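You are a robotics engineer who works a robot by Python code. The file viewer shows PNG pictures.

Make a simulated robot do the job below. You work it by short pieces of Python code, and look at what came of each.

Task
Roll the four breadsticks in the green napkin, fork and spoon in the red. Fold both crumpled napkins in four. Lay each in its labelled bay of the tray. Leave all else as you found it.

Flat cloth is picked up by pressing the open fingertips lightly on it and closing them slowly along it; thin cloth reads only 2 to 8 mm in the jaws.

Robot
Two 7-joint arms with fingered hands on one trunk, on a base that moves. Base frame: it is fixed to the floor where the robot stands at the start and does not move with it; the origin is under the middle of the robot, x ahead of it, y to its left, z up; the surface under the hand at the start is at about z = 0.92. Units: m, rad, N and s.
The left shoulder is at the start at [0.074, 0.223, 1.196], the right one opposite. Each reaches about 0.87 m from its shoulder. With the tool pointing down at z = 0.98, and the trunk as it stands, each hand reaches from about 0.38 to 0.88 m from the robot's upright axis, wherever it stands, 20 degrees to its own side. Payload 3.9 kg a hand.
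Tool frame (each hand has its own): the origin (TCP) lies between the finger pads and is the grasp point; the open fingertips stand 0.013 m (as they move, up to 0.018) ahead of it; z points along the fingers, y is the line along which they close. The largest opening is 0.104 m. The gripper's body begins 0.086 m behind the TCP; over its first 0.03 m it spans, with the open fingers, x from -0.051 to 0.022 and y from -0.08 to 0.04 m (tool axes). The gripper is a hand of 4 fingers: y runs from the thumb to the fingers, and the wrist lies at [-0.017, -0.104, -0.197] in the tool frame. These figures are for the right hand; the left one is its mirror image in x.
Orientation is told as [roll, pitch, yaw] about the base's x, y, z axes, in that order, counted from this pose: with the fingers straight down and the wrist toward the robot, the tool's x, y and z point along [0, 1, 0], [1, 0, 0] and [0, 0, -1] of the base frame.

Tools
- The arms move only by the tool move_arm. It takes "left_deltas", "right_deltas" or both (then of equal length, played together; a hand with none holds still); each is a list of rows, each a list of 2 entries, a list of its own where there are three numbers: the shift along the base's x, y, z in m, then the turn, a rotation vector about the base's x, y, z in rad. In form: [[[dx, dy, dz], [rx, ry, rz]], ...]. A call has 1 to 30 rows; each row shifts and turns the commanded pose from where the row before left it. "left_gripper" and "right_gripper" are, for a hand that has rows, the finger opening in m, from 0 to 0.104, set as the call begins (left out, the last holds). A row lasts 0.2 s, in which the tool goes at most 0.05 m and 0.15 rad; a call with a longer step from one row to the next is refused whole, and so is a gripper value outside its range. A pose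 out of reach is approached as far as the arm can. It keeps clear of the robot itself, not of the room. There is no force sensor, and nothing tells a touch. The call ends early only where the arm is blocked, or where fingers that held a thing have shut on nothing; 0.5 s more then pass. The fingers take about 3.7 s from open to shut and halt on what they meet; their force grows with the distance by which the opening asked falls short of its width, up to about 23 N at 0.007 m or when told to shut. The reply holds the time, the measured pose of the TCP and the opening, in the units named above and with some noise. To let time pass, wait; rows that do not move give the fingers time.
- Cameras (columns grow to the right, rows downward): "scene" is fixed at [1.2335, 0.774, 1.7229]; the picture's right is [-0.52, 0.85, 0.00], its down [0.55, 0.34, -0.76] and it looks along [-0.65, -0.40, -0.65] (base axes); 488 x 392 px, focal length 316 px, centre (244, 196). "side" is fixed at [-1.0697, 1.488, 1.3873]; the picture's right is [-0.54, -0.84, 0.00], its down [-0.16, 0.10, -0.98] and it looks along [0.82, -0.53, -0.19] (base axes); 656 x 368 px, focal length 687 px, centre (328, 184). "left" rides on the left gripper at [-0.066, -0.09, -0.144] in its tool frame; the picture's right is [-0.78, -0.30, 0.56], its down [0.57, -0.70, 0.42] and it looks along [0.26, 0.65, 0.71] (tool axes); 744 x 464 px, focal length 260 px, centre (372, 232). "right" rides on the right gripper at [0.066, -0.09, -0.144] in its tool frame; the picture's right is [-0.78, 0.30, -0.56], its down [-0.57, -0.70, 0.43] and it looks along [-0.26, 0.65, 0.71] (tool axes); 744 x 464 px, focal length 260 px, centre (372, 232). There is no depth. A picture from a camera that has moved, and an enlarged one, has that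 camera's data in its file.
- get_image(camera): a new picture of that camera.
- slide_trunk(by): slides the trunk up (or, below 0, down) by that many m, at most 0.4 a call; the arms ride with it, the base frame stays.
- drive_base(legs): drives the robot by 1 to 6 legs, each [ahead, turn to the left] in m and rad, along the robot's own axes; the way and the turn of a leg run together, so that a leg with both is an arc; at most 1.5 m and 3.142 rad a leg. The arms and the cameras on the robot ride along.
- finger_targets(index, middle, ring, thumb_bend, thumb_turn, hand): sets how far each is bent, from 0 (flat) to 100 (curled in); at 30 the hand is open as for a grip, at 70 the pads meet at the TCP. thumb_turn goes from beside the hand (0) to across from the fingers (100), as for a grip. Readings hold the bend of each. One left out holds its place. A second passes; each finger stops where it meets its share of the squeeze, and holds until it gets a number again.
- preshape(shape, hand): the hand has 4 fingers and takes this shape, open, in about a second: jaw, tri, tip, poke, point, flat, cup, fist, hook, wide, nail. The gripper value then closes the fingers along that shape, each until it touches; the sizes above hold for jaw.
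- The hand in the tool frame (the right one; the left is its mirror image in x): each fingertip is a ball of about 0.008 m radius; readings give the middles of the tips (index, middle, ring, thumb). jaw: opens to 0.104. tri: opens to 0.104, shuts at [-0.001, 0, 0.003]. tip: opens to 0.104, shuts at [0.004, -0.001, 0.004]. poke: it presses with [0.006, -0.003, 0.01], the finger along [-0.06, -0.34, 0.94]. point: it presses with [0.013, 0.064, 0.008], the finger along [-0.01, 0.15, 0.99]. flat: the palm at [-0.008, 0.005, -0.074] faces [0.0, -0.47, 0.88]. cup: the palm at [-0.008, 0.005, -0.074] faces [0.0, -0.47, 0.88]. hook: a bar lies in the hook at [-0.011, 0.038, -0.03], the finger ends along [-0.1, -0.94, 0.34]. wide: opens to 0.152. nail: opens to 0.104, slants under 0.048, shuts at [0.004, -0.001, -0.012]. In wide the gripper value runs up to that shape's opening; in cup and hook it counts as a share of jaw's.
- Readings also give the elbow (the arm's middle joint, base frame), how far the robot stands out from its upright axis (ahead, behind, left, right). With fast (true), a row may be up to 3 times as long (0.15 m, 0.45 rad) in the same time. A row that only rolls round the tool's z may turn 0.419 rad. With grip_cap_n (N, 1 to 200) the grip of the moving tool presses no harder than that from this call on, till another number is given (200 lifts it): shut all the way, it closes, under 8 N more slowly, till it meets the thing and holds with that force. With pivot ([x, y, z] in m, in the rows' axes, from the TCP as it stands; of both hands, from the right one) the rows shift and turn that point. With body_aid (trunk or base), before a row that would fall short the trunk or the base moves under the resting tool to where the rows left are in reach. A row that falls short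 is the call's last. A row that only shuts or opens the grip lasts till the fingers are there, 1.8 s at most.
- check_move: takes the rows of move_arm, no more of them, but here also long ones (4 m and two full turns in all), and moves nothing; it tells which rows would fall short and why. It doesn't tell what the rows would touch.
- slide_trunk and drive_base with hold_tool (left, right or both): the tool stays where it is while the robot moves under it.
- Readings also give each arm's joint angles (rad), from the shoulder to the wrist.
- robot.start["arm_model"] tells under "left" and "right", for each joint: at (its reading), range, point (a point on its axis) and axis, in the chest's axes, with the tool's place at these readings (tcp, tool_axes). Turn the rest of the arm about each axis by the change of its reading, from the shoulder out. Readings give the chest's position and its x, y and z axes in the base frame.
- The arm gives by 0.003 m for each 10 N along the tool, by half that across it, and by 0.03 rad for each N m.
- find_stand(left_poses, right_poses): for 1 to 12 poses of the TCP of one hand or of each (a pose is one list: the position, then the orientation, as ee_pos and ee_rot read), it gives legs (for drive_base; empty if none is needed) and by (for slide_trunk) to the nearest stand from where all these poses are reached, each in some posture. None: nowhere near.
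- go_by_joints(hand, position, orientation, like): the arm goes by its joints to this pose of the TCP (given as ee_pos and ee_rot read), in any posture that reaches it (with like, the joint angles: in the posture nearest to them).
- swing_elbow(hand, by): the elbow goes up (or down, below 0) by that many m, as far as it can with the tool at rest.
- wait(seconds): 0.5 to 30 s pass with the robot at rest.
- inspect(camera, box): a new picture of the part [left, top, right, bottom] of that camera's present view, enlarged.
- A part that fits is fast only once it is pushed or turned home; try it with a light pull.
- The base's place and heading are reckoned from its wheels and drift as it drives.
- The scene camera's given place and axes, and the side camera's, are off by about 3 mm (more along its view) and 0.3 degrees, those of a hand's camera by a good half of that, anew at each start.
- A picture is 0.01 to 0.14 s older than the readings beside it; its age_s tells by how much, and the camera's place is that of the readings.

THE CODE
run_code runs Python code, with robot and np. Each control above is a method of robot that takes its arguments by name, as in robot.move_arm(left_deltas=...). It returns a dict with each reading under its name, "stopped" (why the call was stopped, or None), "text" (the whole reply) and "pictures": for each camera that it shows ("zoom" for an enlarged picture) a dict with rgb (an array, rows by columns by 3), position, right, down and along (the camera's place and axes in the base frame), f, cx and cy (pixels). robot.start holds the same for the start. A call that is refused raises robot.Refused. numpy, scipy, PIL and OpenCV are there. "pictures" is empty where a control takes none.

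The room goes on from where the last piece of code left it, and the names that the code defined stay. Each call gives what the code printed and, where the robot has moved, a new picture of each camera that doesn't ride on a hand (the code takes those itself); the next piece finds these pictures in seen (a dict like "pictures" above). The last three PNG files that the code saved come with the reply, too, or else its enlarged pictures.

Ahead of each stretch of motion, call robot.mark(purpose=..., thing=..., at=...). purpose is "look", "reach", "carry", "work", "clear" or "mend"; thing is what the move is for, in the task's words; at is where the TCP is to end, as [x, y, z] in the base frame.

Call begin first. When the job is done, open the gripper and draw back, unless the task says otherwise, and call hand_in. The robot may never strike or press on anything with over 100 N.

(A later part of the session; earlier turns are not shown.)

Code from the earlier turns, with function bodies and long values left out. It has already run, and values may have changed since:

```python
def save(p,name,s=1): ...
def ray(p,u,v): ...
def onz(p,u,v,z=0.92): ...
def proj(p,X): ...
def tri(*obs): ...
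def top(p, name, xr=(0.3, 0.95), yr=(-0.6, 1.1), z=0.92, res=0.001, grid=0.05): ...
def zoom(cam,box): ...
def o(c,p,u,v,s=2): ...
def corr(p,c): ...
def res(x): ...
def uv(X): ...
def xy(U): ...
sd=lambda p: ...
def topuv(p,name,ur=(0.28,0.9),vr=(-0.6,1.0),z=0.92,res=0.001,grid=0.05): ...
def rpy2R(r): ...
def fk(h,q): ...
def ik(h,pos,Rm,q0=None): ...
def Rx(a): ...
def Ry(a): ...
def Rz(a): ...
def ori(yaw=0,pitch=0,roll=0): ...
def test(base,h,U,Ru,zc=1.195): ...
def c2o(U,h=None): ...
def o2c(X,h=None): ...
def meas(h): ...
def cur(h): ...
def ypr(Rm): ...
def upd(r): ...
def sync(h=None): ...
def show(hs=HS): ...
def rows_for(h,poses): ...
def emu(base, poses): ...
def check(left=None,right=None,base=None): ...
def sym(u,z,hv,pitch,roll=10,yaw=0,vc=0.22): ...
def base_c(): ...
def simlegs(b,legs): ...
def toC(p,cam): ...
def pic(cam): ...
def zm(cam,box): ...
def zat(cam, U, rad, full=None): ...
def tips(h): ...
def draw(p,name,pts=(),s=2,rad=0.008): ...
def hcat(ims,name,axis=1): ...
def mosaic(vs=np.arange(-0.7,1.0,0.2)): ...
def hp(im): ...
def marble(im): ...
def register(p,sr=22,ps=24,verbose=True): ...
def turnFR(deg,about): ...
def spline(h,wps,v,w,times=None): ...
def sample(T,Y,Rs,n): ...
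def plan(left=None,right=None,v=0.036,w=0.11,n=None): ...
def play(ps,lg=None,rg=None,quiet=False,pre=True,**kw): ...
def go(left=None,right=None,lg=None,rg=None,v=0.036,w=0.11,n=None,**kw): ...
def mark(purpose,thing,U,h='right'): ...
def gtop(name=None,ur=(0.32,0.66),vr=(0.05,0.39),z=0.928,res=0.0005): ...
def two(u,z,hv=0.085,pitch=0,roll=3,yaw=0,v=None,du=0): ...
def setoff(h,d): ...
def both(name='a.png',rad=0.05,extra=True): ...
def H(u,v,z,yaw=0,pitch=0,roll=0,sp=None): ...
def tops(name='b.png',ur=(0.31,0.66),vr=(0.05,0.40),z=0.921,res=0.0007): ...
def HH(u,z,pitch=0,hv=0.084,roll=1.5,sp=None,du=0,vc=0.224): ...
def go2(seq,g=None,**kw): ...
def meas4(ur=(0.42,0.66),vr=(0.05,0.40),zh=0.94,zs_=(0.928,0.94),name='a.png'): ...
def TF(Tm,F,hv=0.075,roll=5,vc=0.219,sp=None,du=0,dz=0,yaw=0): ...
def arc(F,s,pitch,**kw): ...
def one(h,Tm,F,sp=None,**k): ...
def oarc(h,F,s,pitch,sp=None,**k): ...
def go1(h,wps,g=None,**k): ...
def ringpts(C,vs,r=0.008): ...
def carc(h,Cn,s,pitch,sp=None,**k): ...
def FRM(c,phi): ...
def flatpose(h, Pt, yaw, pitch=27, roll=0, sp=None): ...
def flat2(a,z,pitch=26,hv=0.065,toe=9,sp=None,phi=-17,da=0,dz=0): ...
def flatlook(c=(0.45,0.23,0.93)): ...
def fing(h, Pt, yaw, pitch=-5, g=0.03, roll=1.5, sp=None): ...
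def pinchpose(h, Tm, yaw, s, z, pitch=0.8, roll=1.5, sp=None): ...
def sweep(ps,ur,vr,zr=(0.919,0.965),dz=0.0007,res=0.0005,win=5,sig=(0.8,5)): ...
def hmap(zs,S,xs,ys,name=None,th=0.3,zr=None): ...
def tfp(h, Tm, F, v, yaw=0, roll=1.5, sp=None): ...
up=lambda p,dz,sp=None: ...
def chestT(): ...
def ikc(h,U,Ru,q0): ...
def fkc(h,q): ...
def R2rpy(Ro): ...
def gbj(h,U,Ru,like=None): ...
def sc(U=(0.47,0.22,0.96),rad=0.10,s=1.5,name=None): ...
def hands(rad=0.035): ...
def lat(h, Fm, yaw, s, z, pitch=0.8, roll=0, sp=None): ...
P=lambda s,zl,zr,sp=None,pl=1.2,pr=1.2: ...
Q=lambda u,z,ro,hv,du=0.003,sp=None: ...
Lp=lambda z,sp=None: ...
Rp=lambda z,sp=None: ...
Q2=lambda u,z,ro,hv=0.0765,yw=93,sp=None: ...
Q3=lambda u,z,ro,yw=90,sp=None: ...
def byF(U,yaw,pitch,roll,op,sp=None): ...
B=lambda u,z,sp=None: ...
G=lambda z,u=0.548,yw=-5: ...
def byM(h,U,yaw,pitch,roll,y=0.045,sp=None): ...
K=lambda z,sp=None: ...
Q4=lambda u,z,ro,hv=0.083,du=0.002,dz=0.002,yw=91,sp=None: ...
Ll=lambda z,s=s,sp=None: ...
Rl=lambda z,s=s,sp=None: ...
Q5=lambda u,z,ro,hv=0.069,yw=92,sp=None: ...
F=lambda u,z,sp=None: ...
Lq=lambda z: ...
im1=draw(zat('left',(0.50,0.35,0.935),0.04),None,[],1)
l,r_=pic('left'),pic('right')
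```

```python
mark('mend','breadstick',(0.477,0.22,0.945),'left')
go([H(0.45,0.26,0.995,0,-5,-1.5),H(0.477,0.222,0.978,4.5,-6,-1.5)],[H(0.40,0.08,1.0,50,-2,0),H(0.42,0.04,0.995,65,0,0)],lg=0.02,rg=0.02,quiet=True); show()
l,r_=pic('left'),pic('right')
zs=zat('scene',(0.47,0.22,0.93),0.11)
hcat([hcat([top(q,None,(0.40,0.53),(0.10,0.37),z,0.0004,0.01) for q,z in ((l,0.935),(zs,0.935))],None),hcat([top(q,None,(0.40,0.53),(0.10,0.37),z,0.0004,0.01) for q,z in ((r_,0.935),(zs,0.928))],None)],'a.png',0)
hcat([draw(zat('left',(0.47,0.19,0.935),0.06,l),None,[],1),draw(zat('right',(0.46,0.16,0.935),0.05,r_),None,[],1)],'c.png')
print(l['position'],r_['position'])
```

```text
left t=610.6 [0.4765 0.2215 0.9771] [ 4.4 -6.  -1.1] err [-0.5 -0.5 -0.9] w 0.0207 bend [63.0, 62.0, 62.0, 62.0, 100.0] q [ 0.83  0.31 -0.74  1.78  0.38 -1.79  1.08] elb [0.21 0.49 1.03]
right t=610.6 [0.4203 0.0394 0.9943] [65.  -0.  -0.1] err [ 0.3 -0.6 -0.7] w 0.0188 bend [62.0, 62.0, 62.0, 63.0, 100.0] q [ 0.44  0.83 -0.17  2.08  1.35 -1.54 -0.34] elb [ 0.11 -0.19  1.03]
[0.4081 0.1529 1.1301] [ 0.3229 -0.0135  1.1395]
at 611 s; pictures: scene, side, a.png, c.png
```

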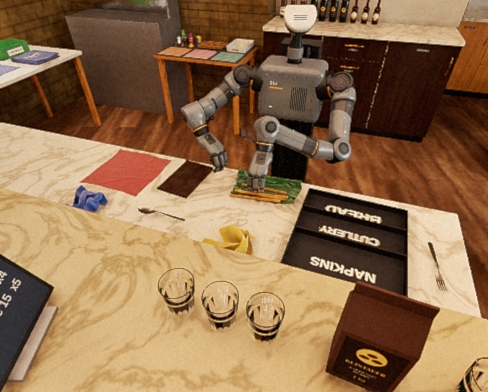

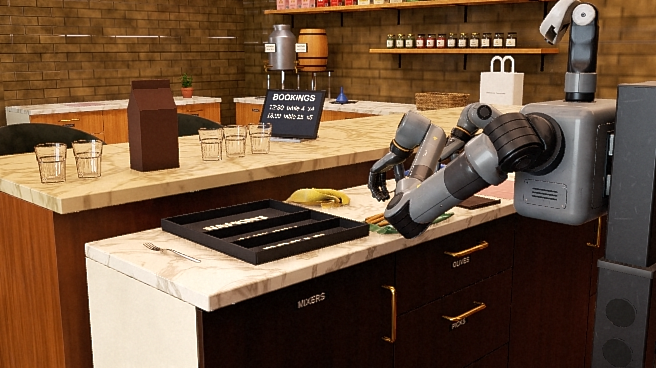

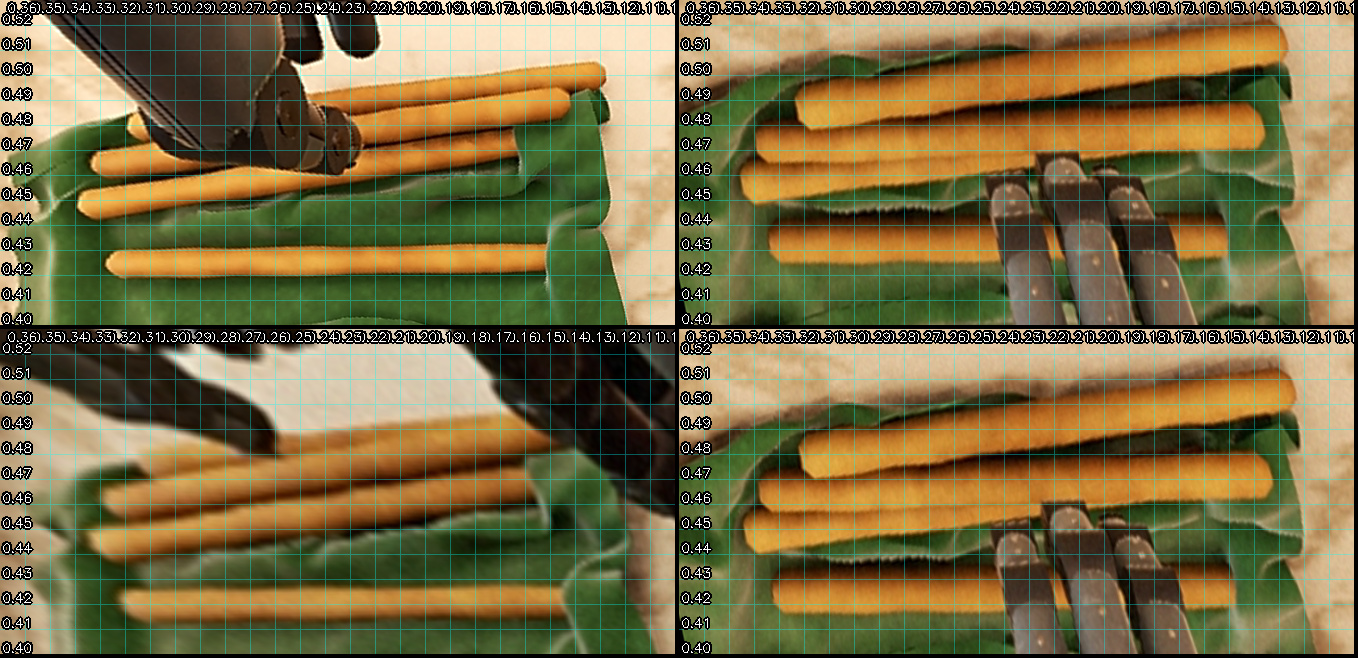

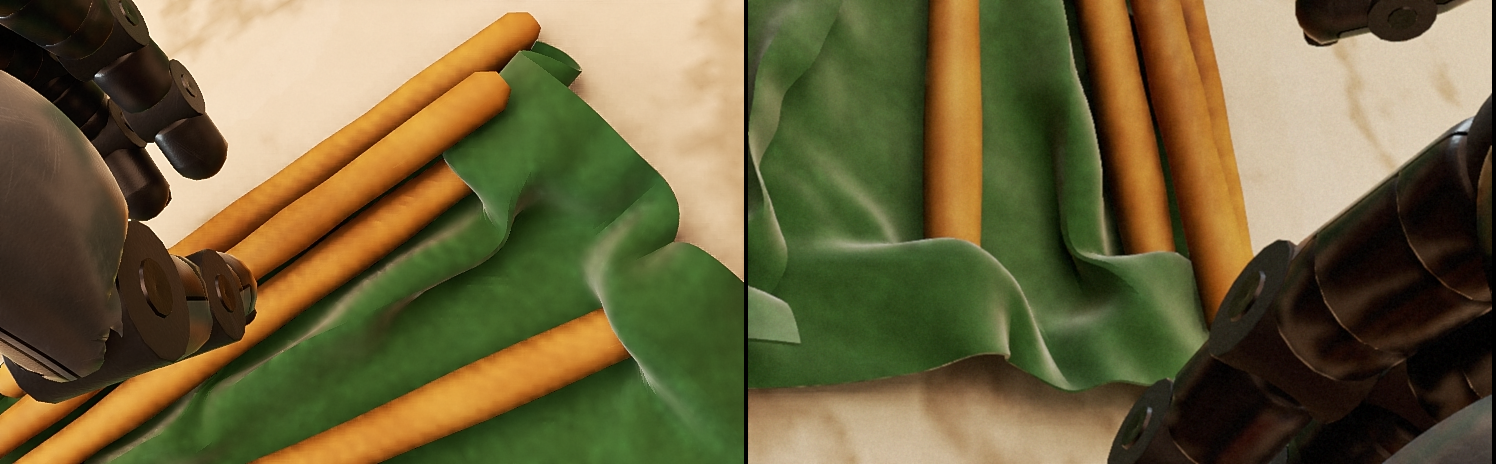

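```python
sync(); show()
meas4((0.32,0.56),(0.08,0.42),0.93,(0.925,0.935),'a.png')
hcat([sc((0.44,0.24,0.93),0.13,2.0),draw(zat('side',(0.44,0.24,0.93),0.12),None,[],1.1)],'b.png')
l,r_=pic('left'),pic('right')
hcat([draw(l,None,[],1.3),draw(r_,None,[],1.3)],'c.png',0)
```

```text
left t=610.6 [0.4765 0.2215 0.9771] [ 4.4 -6.  -1.1] err [0. 0. 0.] w 0.0207 bend [63.0, 62.0, 62.0, 62.0, 100.0] q [ 0.83  0.31 -0.74  1.78  0.38 -1.79  1.08] elb [0.21 0.49 1.03]
right t=610.6 [0.4203 0.0394 0.9943] [65.  -0.  -0.1] err [0. 0. 0.] w 0.0188 bend [62.0, 62.0, 62.0, 63.0, 100.0] q [ 0.44  0.83 -0.17  2.08  1.35 -1.54 -0.34] elb [ 0.11 -0.19  1.03]
at 611 s; pictures: a.png, b.png, c.png
```

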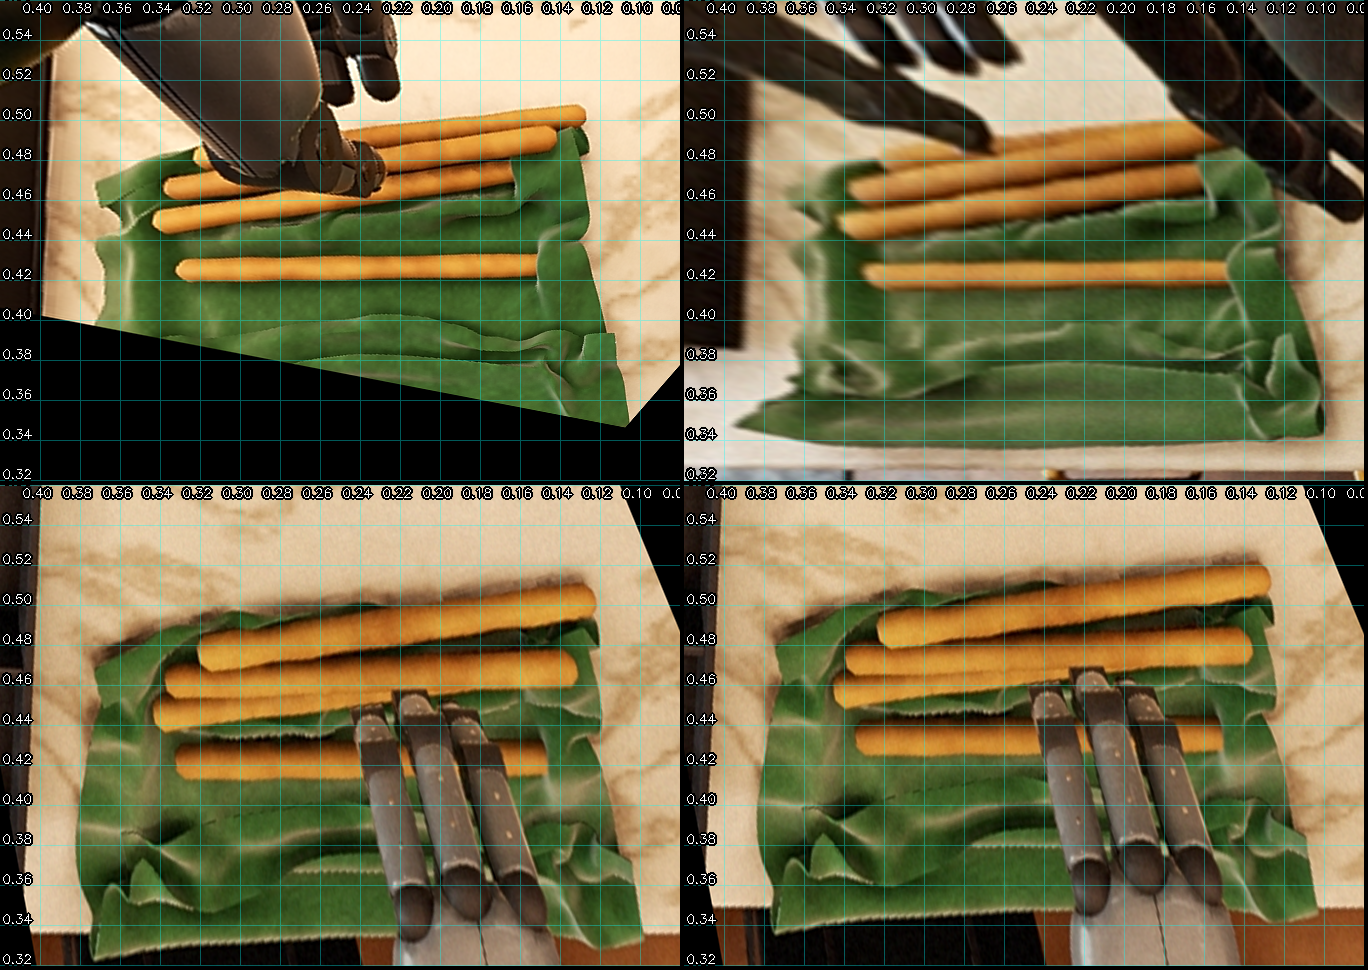

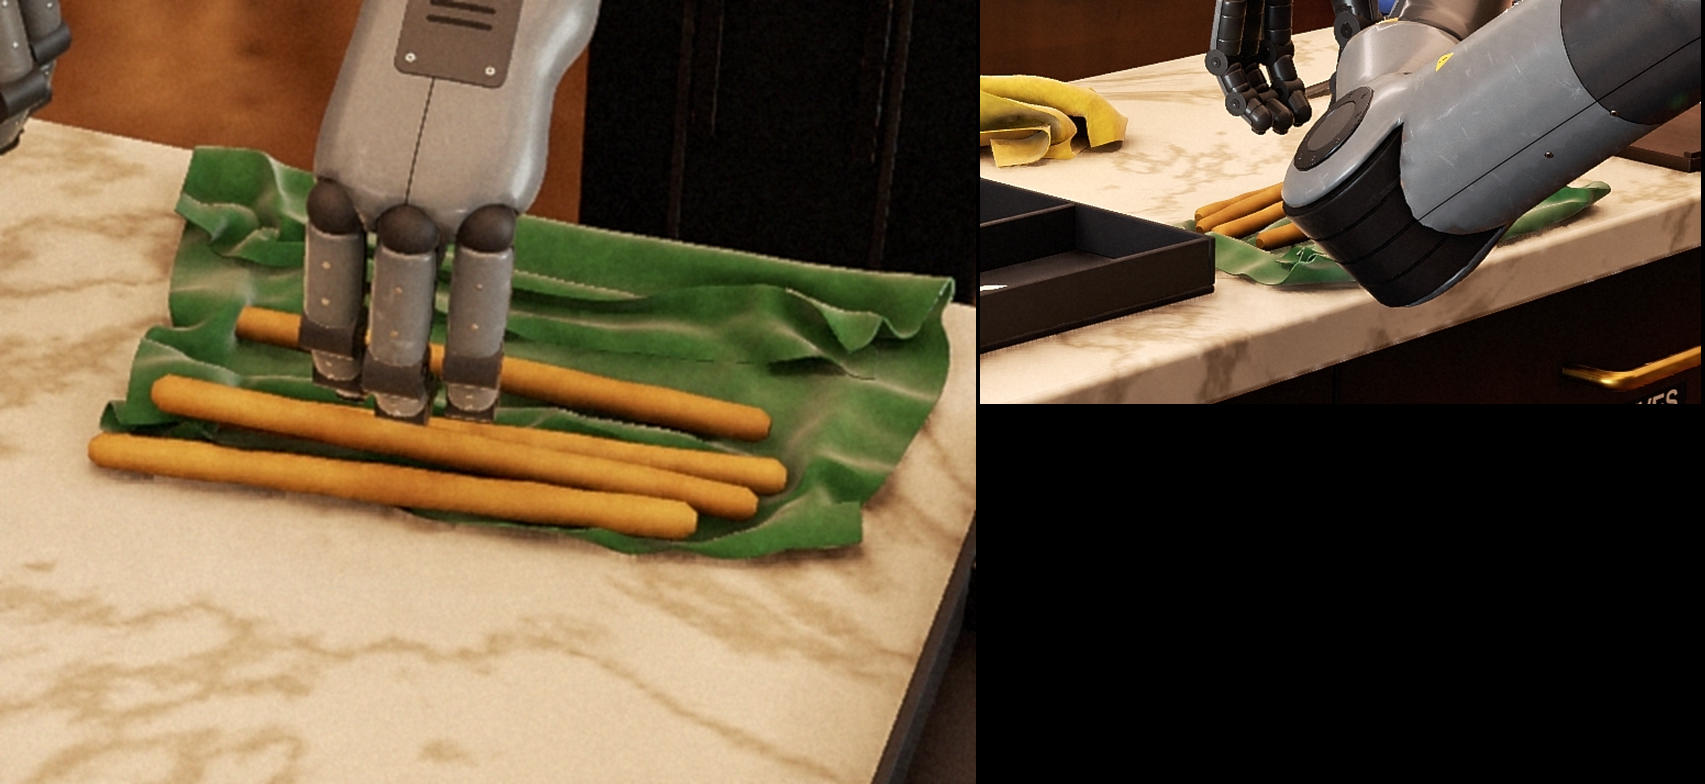

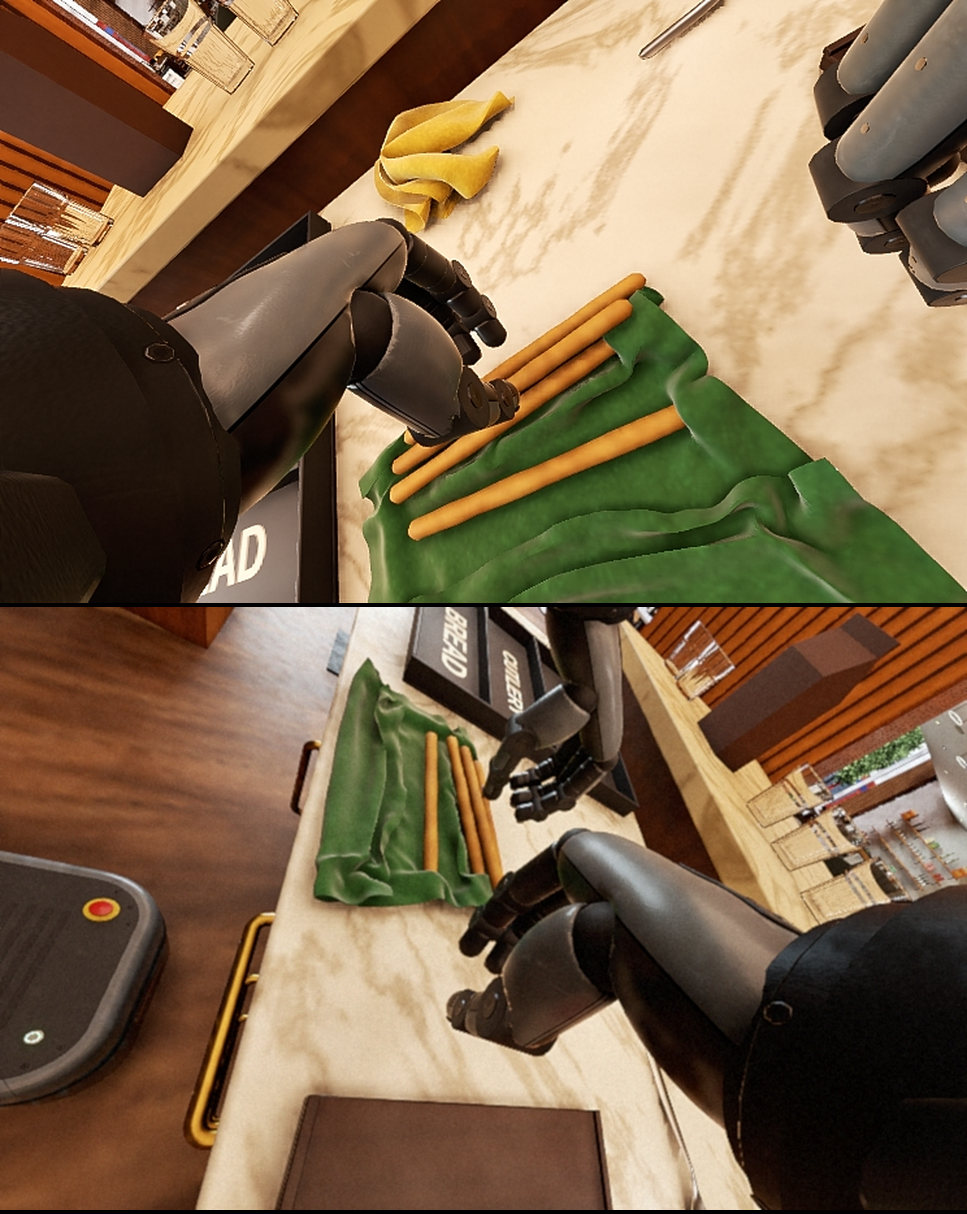

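```python
mark('mend','breadstick',(0.478,0.222,0.946),'left')
go1('left',[H(0.478,0.222,0.952,4.5,-6,-1.5),H(0.478,0.222,0.9455,4.5,-6,-1.5,0.008)],0.02,grip_cap_n=8)
show(['left']); print(np.round(tips('left'),4))
r_=pic('right'); l=pic('left')
hcat([draw(zat('right',meas('left')[0],0.04,r_),None,[],1),draw(zat('left',meas('left')[0],0.04,l),None,[],1)],'a.png')
```

```text
left t=611.3 [0.4778 0.2227 0.9459] [ 4.4 -5.8 -1.6] err [-0.2  0.7  0.4] w 0.0207 bend [63.0, 62.0, 62.0, 62.0, 100.0] q [ 0.78  0.32 -0.77  1.76  0.34 -1.72  1.09] elb [0.2  0.5  1.01]
left t=611.3 [0.4778 0.2227 0.9459] [ 4.4 -5.8 -1.6] err [-0.2  0.7  0.4] w 0.0207 bend [63.0, 62.0, 62.0, 62.0, 100.0] q [ 0.78  0.32 -0.77  1.76  0.34 -1.72  1.09] elb [0.2  0.5  1.01]
[[0.4962 0.2159 0.9402]
 [0.4939 0.2353 0.9393]
 [0.4931 0.2549 0.9422]
 [0.459  0.2216 0.9446]]
at 612 s; pictures: scene, side, a.png
```

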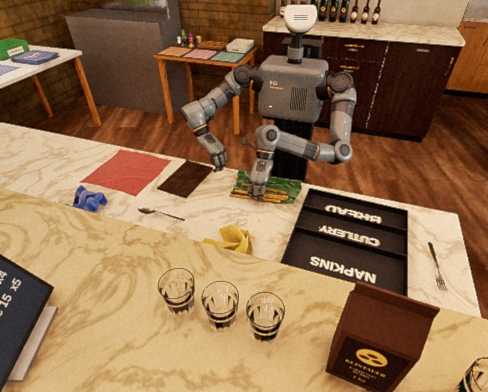

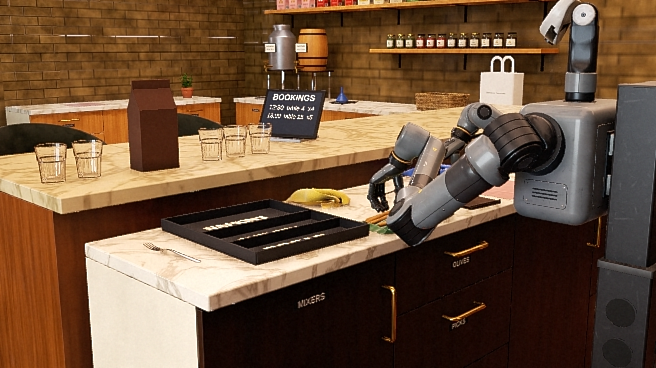

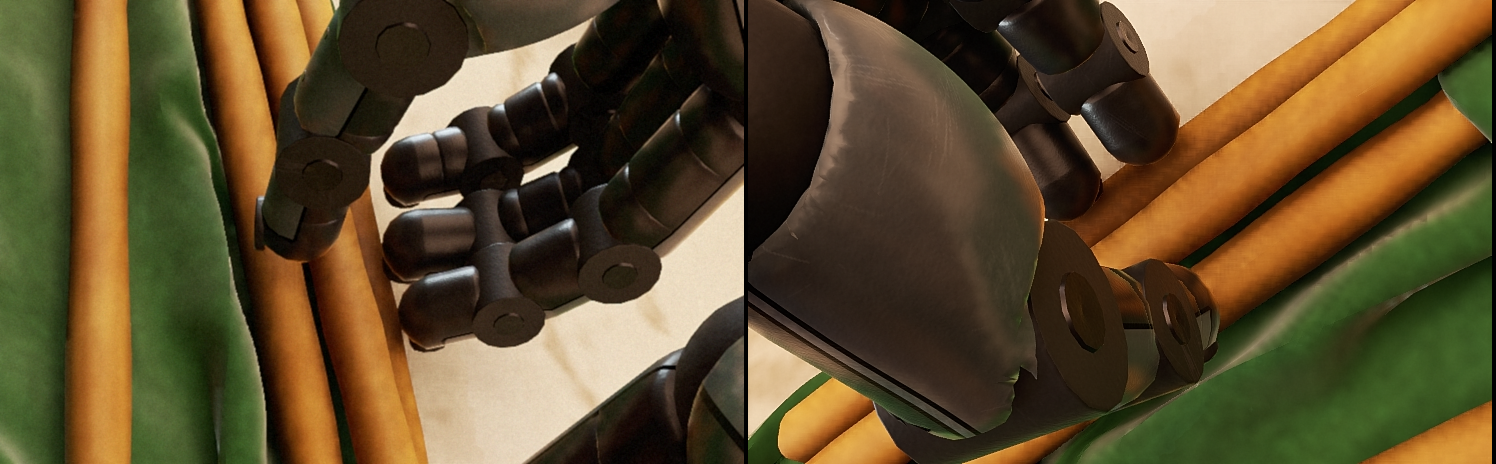

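```python
go1('left',[H(0.478,0.222,0.9425,4.5,-6,-1.5,0.008)],None,n=2)
go(lg=0.0,n=6,grip_cap_n=8)
print(np.round(tips('left'),4))
r_=pic('right'); l=pic('left')
hcat([draw(zat('right',meas('left')[0],0.04,r_),None,[],1),draw(zat('left',meas('left')[0],0.04,l),None,[],1)],'a.png')
```

```text
left t=612.4 [0.4782 0.2223 0.9421] [ 4.3 -5.9 -1.6] err [ 0.2  0.3 -0.4] w 0.0207 bend [63.0, 62.0, 62.0, 62.0, 100.0] q [ 0.78  0.32 -0.78  1.75  0.34 -1.71  1.09] elb [0.2  0.5  1.01]
left t=618.6 [0.4782 0.2224 0.9428] [ 4.4 -5.8 -1.6] err [0.2 0.4 0.3] w 0.0068 bend [71.0, 67.0, 70.0, 67.0, 100.0] q [ 0.78  0.32 -0.78  1.75  0.34 -1.71  1.09] elb [0.2  0.5  1.01]
[[0.4823 0.2155 0.9395]
 [0.49   0.2341 0.9377]
 [0.4828 0.2534 0.9408]
 [0.4679 0.2211 0.9417]]
at 619 s; pictures: scene, side, a.png
```

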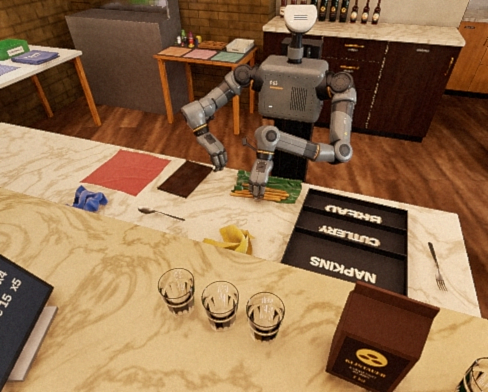

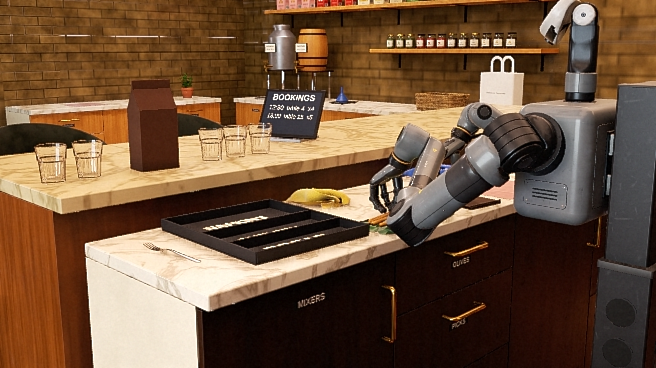

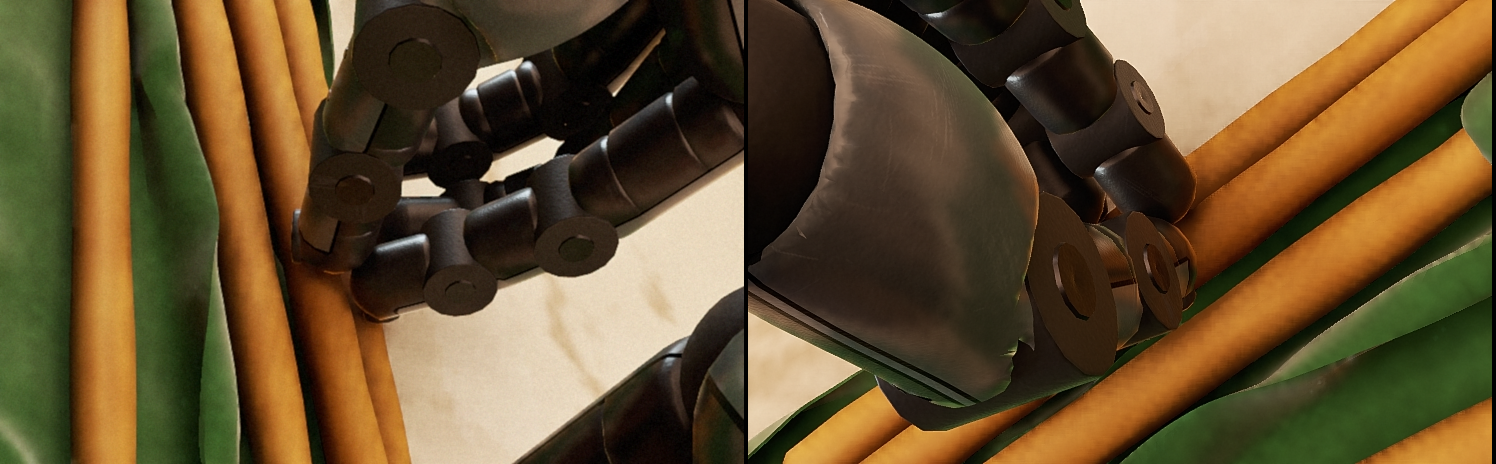

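```python
go(left=[H(0.480,0.222,0.942,4.5,-6,-1.5)],lg=0.05,n=7,grip_cap_n=20)
print(np.round(tips('left'),4))
go1('left',[H(0.485,0.222,0.975,4.5,-3,-1.5)],None)
meas4((0.38,0.58),(0.08,0.42),0.928,(0.926,0.932),'a.png')
sc((0.46,0.24,0.93),0.11,2.0,'b.png');
```

```text
left t=623.5 [0.4798 0.2227 0.9417] [ 4.4 -5.9 -1.6] err [-0.2  0.7 -0.3] w 0.0492 bend [51.0, 51.0, 51.0, 51.0, 100.0] q [ 0.78  0.32 -0.78  1.75  0.34 -1.7   1.09] elb [0.2  0.5  1.01]
[[0.5125 0.2146 0.9349]
 [0.5116 0.235  0.9335]
 [0.5096 0.2567 0.9369]
 [0.4461 0.2199 0.9429]]
left t=624.2 [0.4845 0.2224 0.9748] [ 4.4 -2.9 -1.8] err [-0.5  0.4 -0.2] w 0.0492 bend [51.0, 51.0, 51.0, 51.0, 100.0] q [ 0.81  0.32 -0.75  1.78  0.32 -1.74  1.09] elb [0.2  0.49 1.02]
at 624 s; pictures: scene, side, a.png, b.png
```

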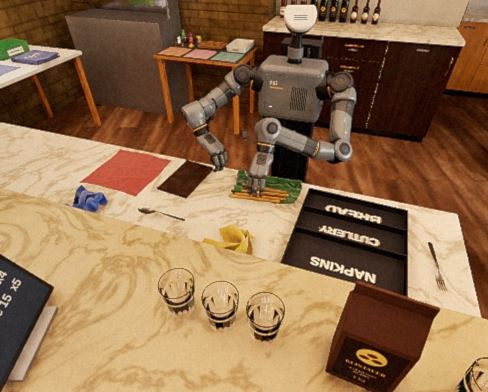

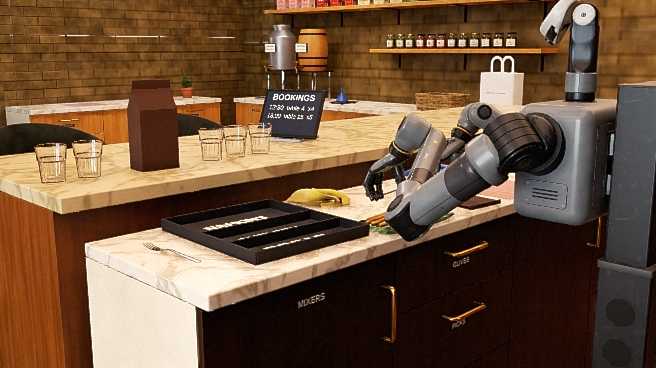

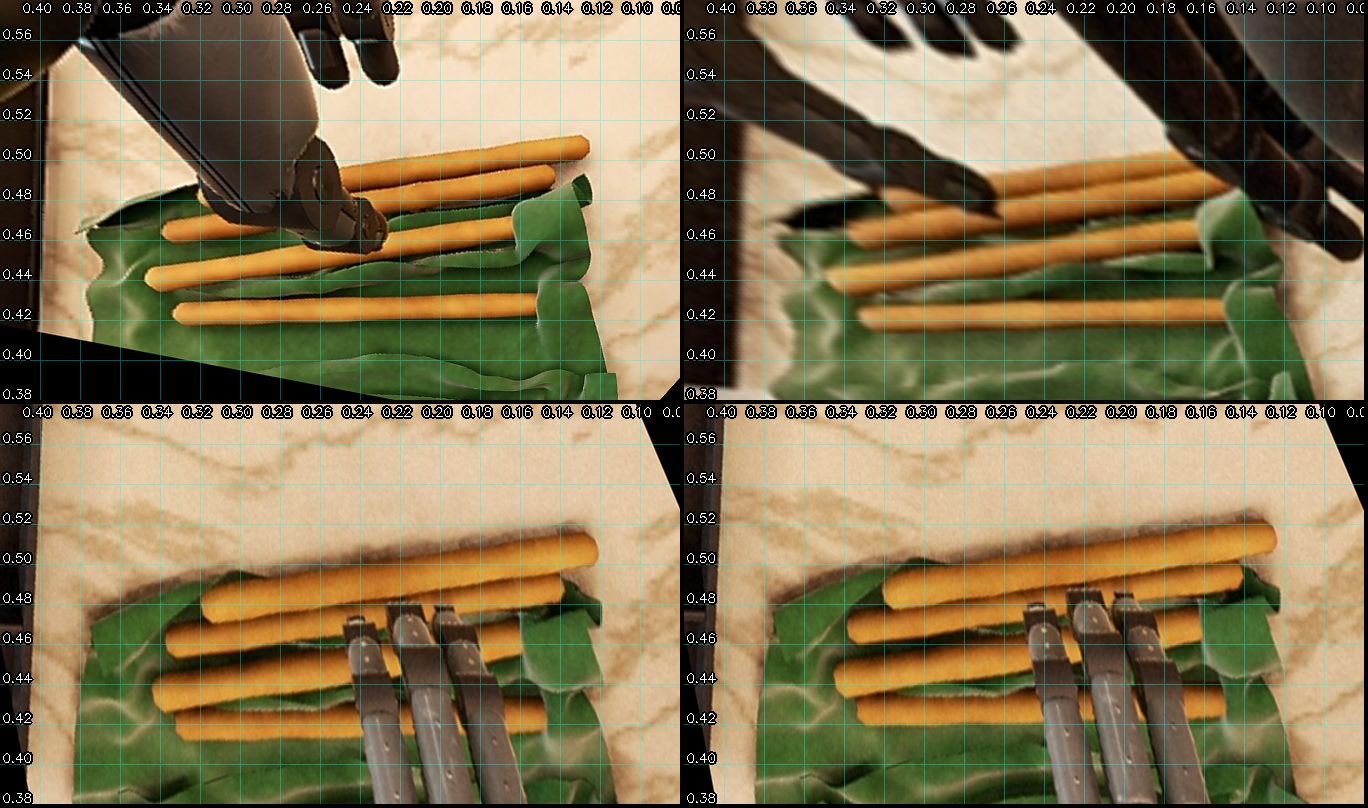

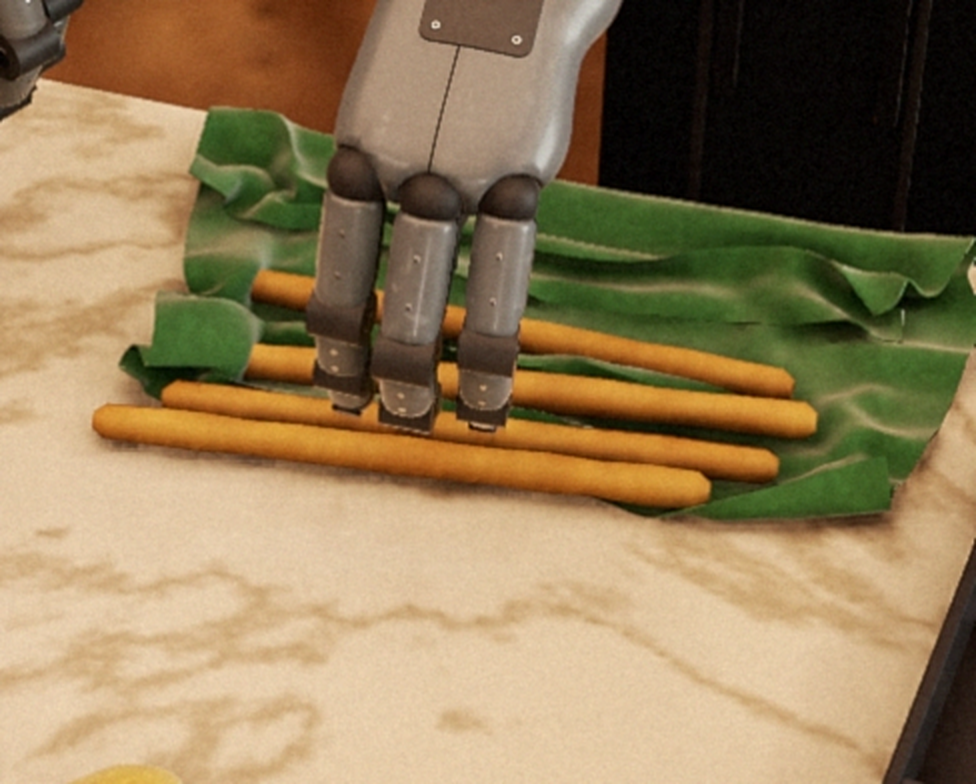

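```python
mark('mend','breadsticks',(0.56,0.23,0.94),'left')
yw=8
def F(u,z,v=0.222,p=-14,sp=None): return byF((u,v,z),yw,p,-4,0.03,sp)
go1('left',[F(0.471,0.955),F(0.4705,0.936,sp=0.012),F(0.4725,0.9325,sp=0.004)],0.03)
print(np.round(tips('left'),4))
r_=pic('right'); l=pic('left')
hcat([draw(zat('right',tips('left')[1],0.04,r_),None,[],1),draw(zat('left',tips('left')[1],0.04,l),None,[],1)],'a.png')
```

```text
left t=625.7 [0.4507 0.2192 0.9446] [  8.  -13.8  -4.1] err [-0.5 -0.   3. ] w 0.0289 bend [59.0, 61.0, 59.0, 59.0, 100.0] q [ 0.75  0.28 -0.71  1.78  0.42 -1.83  1.15] elb [0.19 0.49 1.01]
[[0.4715 0.2132 0.9358]
 [0.468  0.2325 0.9364]
 [0.4672 0.2526 0.9372]
 [0.427  0.2166 0.9481]]
at 626 s; pictures: scene, side, a.png
```

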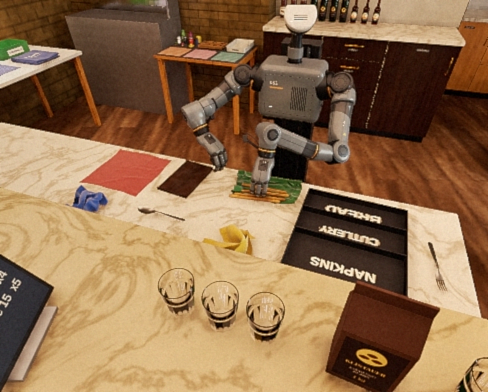

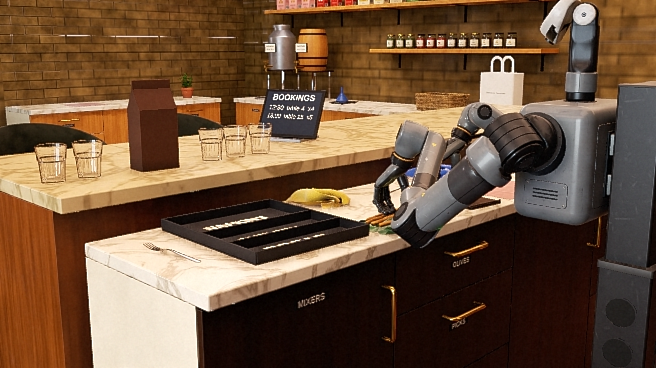

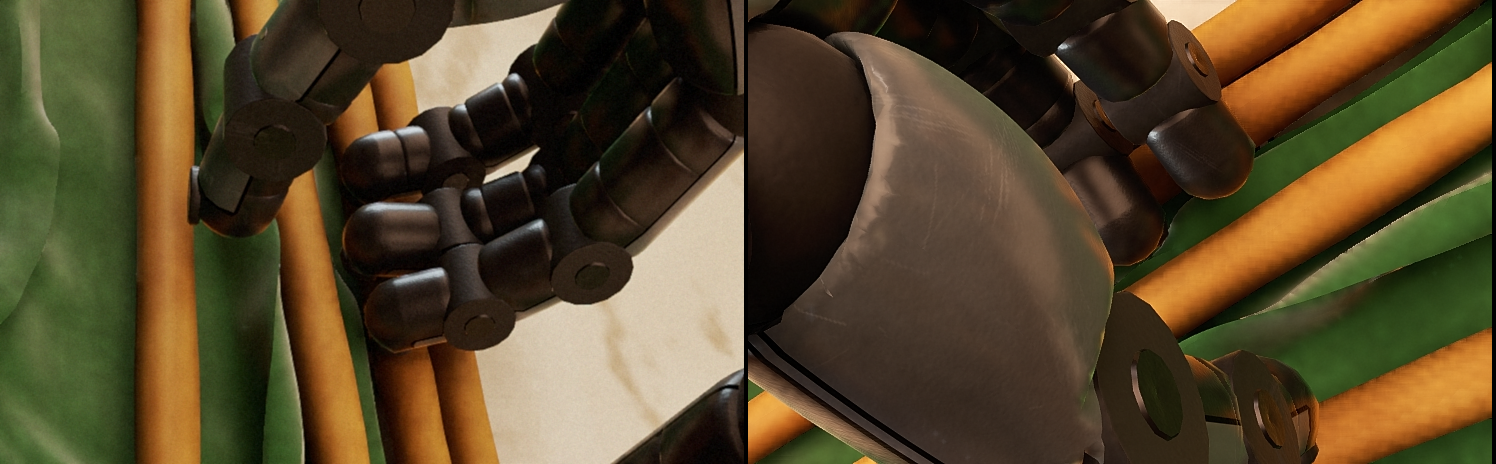

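```python
def F2(u,z,v=0.222,p=-8,sp=None,op=0.095): return byF((u,v,z),yw,p,-4,op,sp)
go(left=[F(0.470,0.950),F2(0.470,0.952)],lg=0.095,n=12)
print(np.round(tips('left'),4))
go1('left',[F2(0.4695,0.938,sp=0.012),F2(0.4705,0.9325,sp=0.004)],None)
print(np.round(tips('left'),4))
r_=pic('right'); l=pic('left')
hcat([draw(zat('right',tips('left')[1],0.04,r_),None,[],1),draw(zat('left',tips('left')[1],0.04,l),None,[],1)],'a.png')
```

```text
left t=628.7 [0.4159 0.2152 0.9627] [ 8.3 -7.7 -4.2] err [-0.2  0.5 -0.7] w 0.0937 bend [34.0, 33.0, 34.0, 33.0, 98.0] q [ 0.69  0.3  -0.78  1.97  0.3  -1.89  1.22] elb [0.18 0.5  0.99]
[[0.4704 0.2104 0.9524]
 [0.4677 0.233  0.9506]
 [0.4648 0.2566 0.9533]
 [0.3607 0.2067 0.9679]]
left t=629.7 [0.4168 0.2154 0.9431] [ 8.3 -7.7 -4.2] err [ 0.3  0.7 -0.8] w 0.0935 bend [34.0, 33.0, 34.0, 33.0, 98.0] q [ 0.66  0.31 -0.8   1.96  0.28 -1.84  1.22] elb [0.17 0.5  0.99]
[[0.4714 0.2106 0.9328]
 [0.4687 0.2332 0.931 ]
 [0.4657 0.2568 0.9337]
 [0.3617 0.2069 0.9483]]
at 630 s; pictures: scene, side, a.png
```

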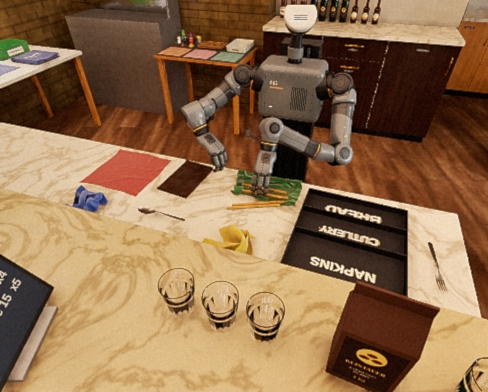

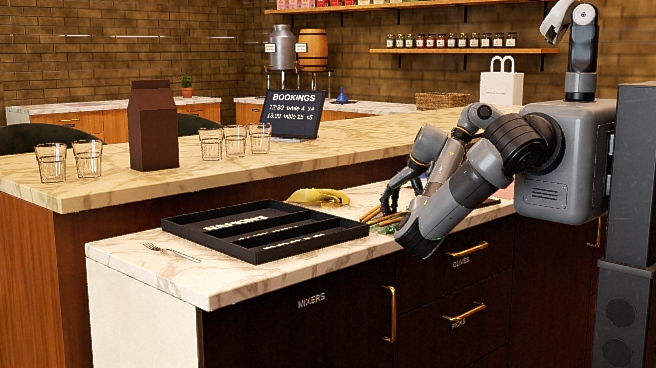

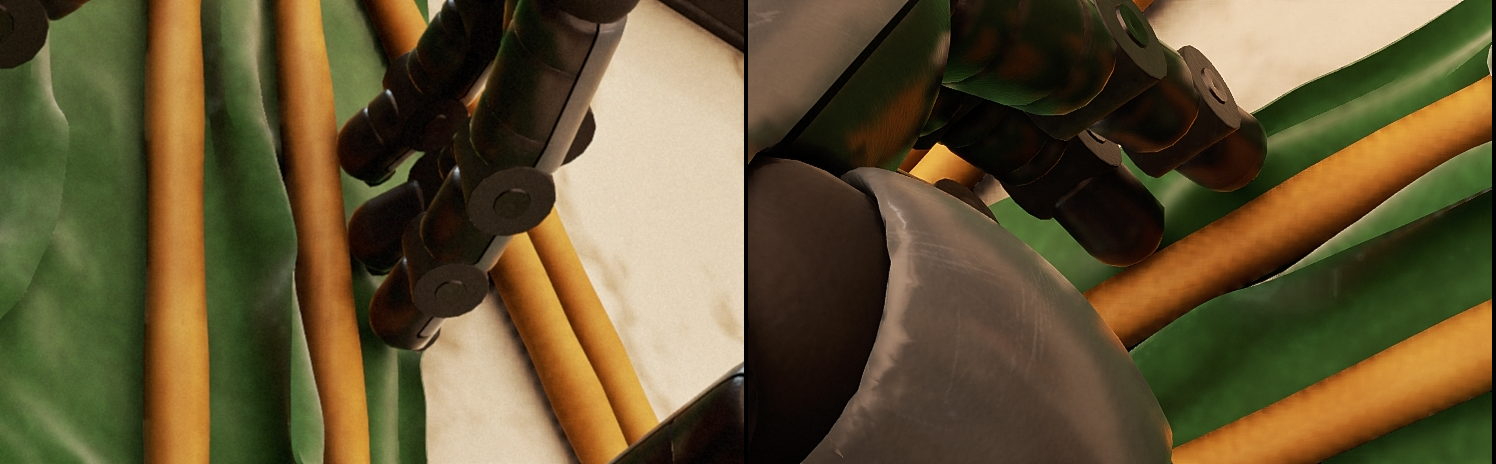

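```python
meas4((0.38,0.62),(0.08,0.42),0.926,(0.926,0.922),'a.png')
sc((0.48,0.24,0.93),0.11,2.0,'b.png');
```

```text
at 630 s; pictures: a.png, b.png
```

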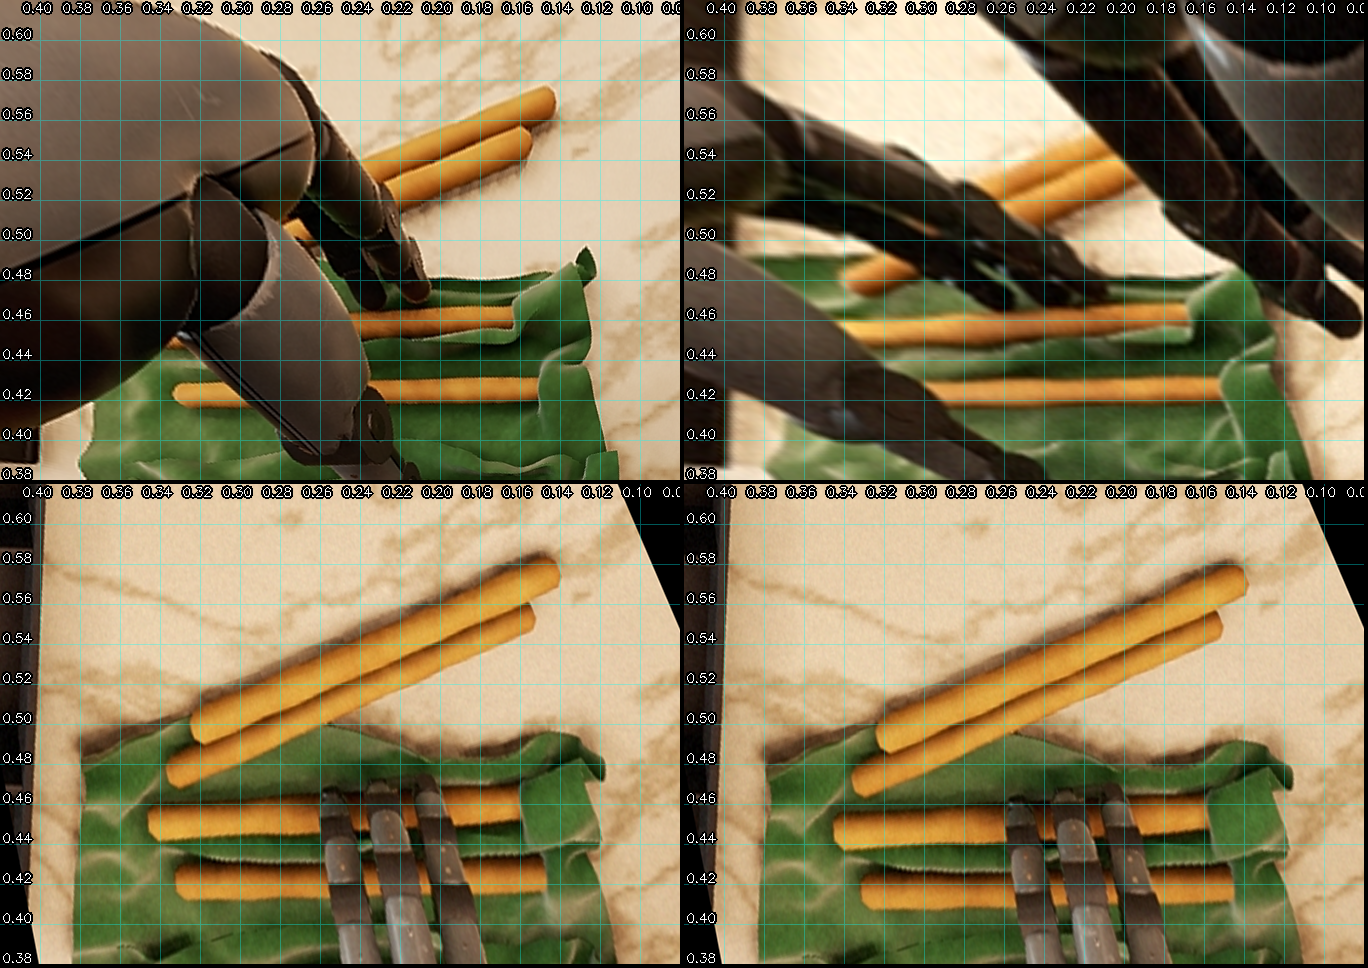

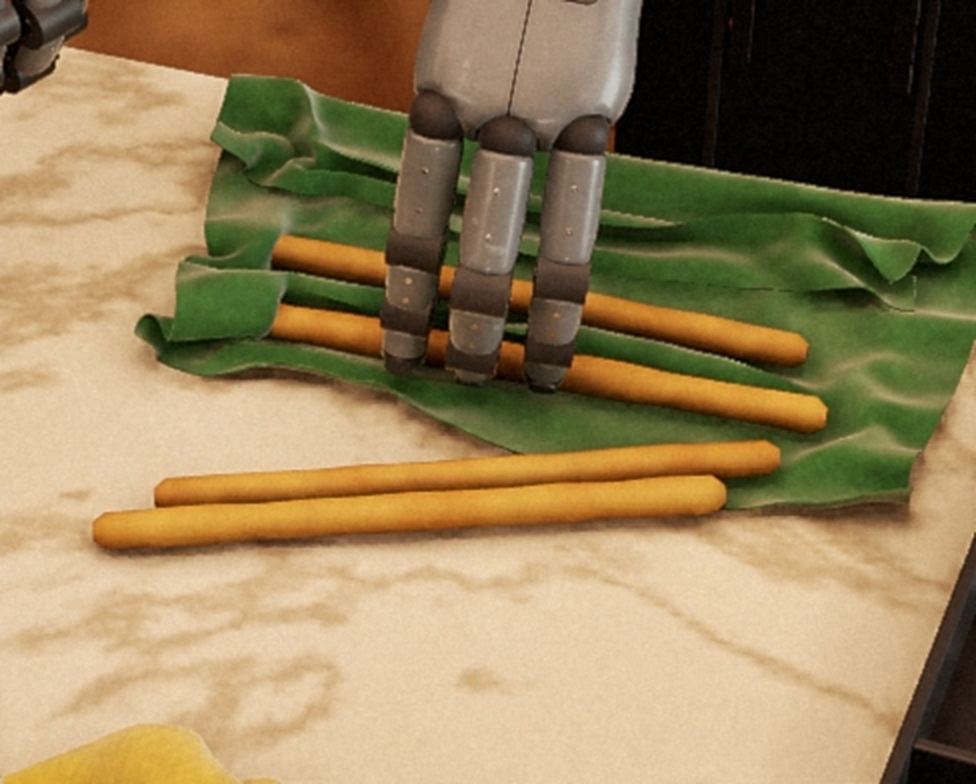

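```python
mark('mend','green napkin',(0.47,0.22,0.938),'left')
go1('left',[F2(0.474,0.9270,sp=0.004)],None,n=3)
print(np.round(tips('left'),4))
go1('left',[F2(0.52,0.9270,v=0.228,sp=0.008)],None)
print(np.round(tips('left'),4))
meas4((0.34,0.62),(0.08,0.42),0.926,(0.926,0.922),'a.png')
sc((0.48,0.24,0.93),0.12,2.0,'b.png');
```

```text
left t=631.1 [0.4199 0.2154 0.938 ] [ 8.3 -7.8 -4.2] err [-0.1  0.7 -0.4] w 0.0935 bend [34.0, 34.0, 34.0, 33.0, 98.0] q [ 0.66  0.31 -0.8   1.94  0.28 -1.83  1.22] elb [0.17 0.5  0.99]
[[0.4745 0.2106 0.9276]
 [0.4717 0.2332 0.9258]
 [0.4688 0.2568 0.9285]
 [0.3648 0.2069 0.9433]]
left t=632.8 [0.4661 0.2213 0.9388] [ 7.9 -7.8 -4.3] err [0.1 0.6 0.4] w 0.0929 bend [34.0, 34.0, 34.0, 33.0, 98.0] q [ 0.73  0.3  -0.75  1.78  0.33 -1.74  1.16] elb [0.19 0.49 1.  ]
[[0.5206 0.2162 0.9284]
 [0.5169 0.2388 0.9268]
 [0.5153 0.2624 0.9292]
 [0.4109 0.2132 0.9441]]
at 633 s; pictures: scene, side, a.png, b.png
```

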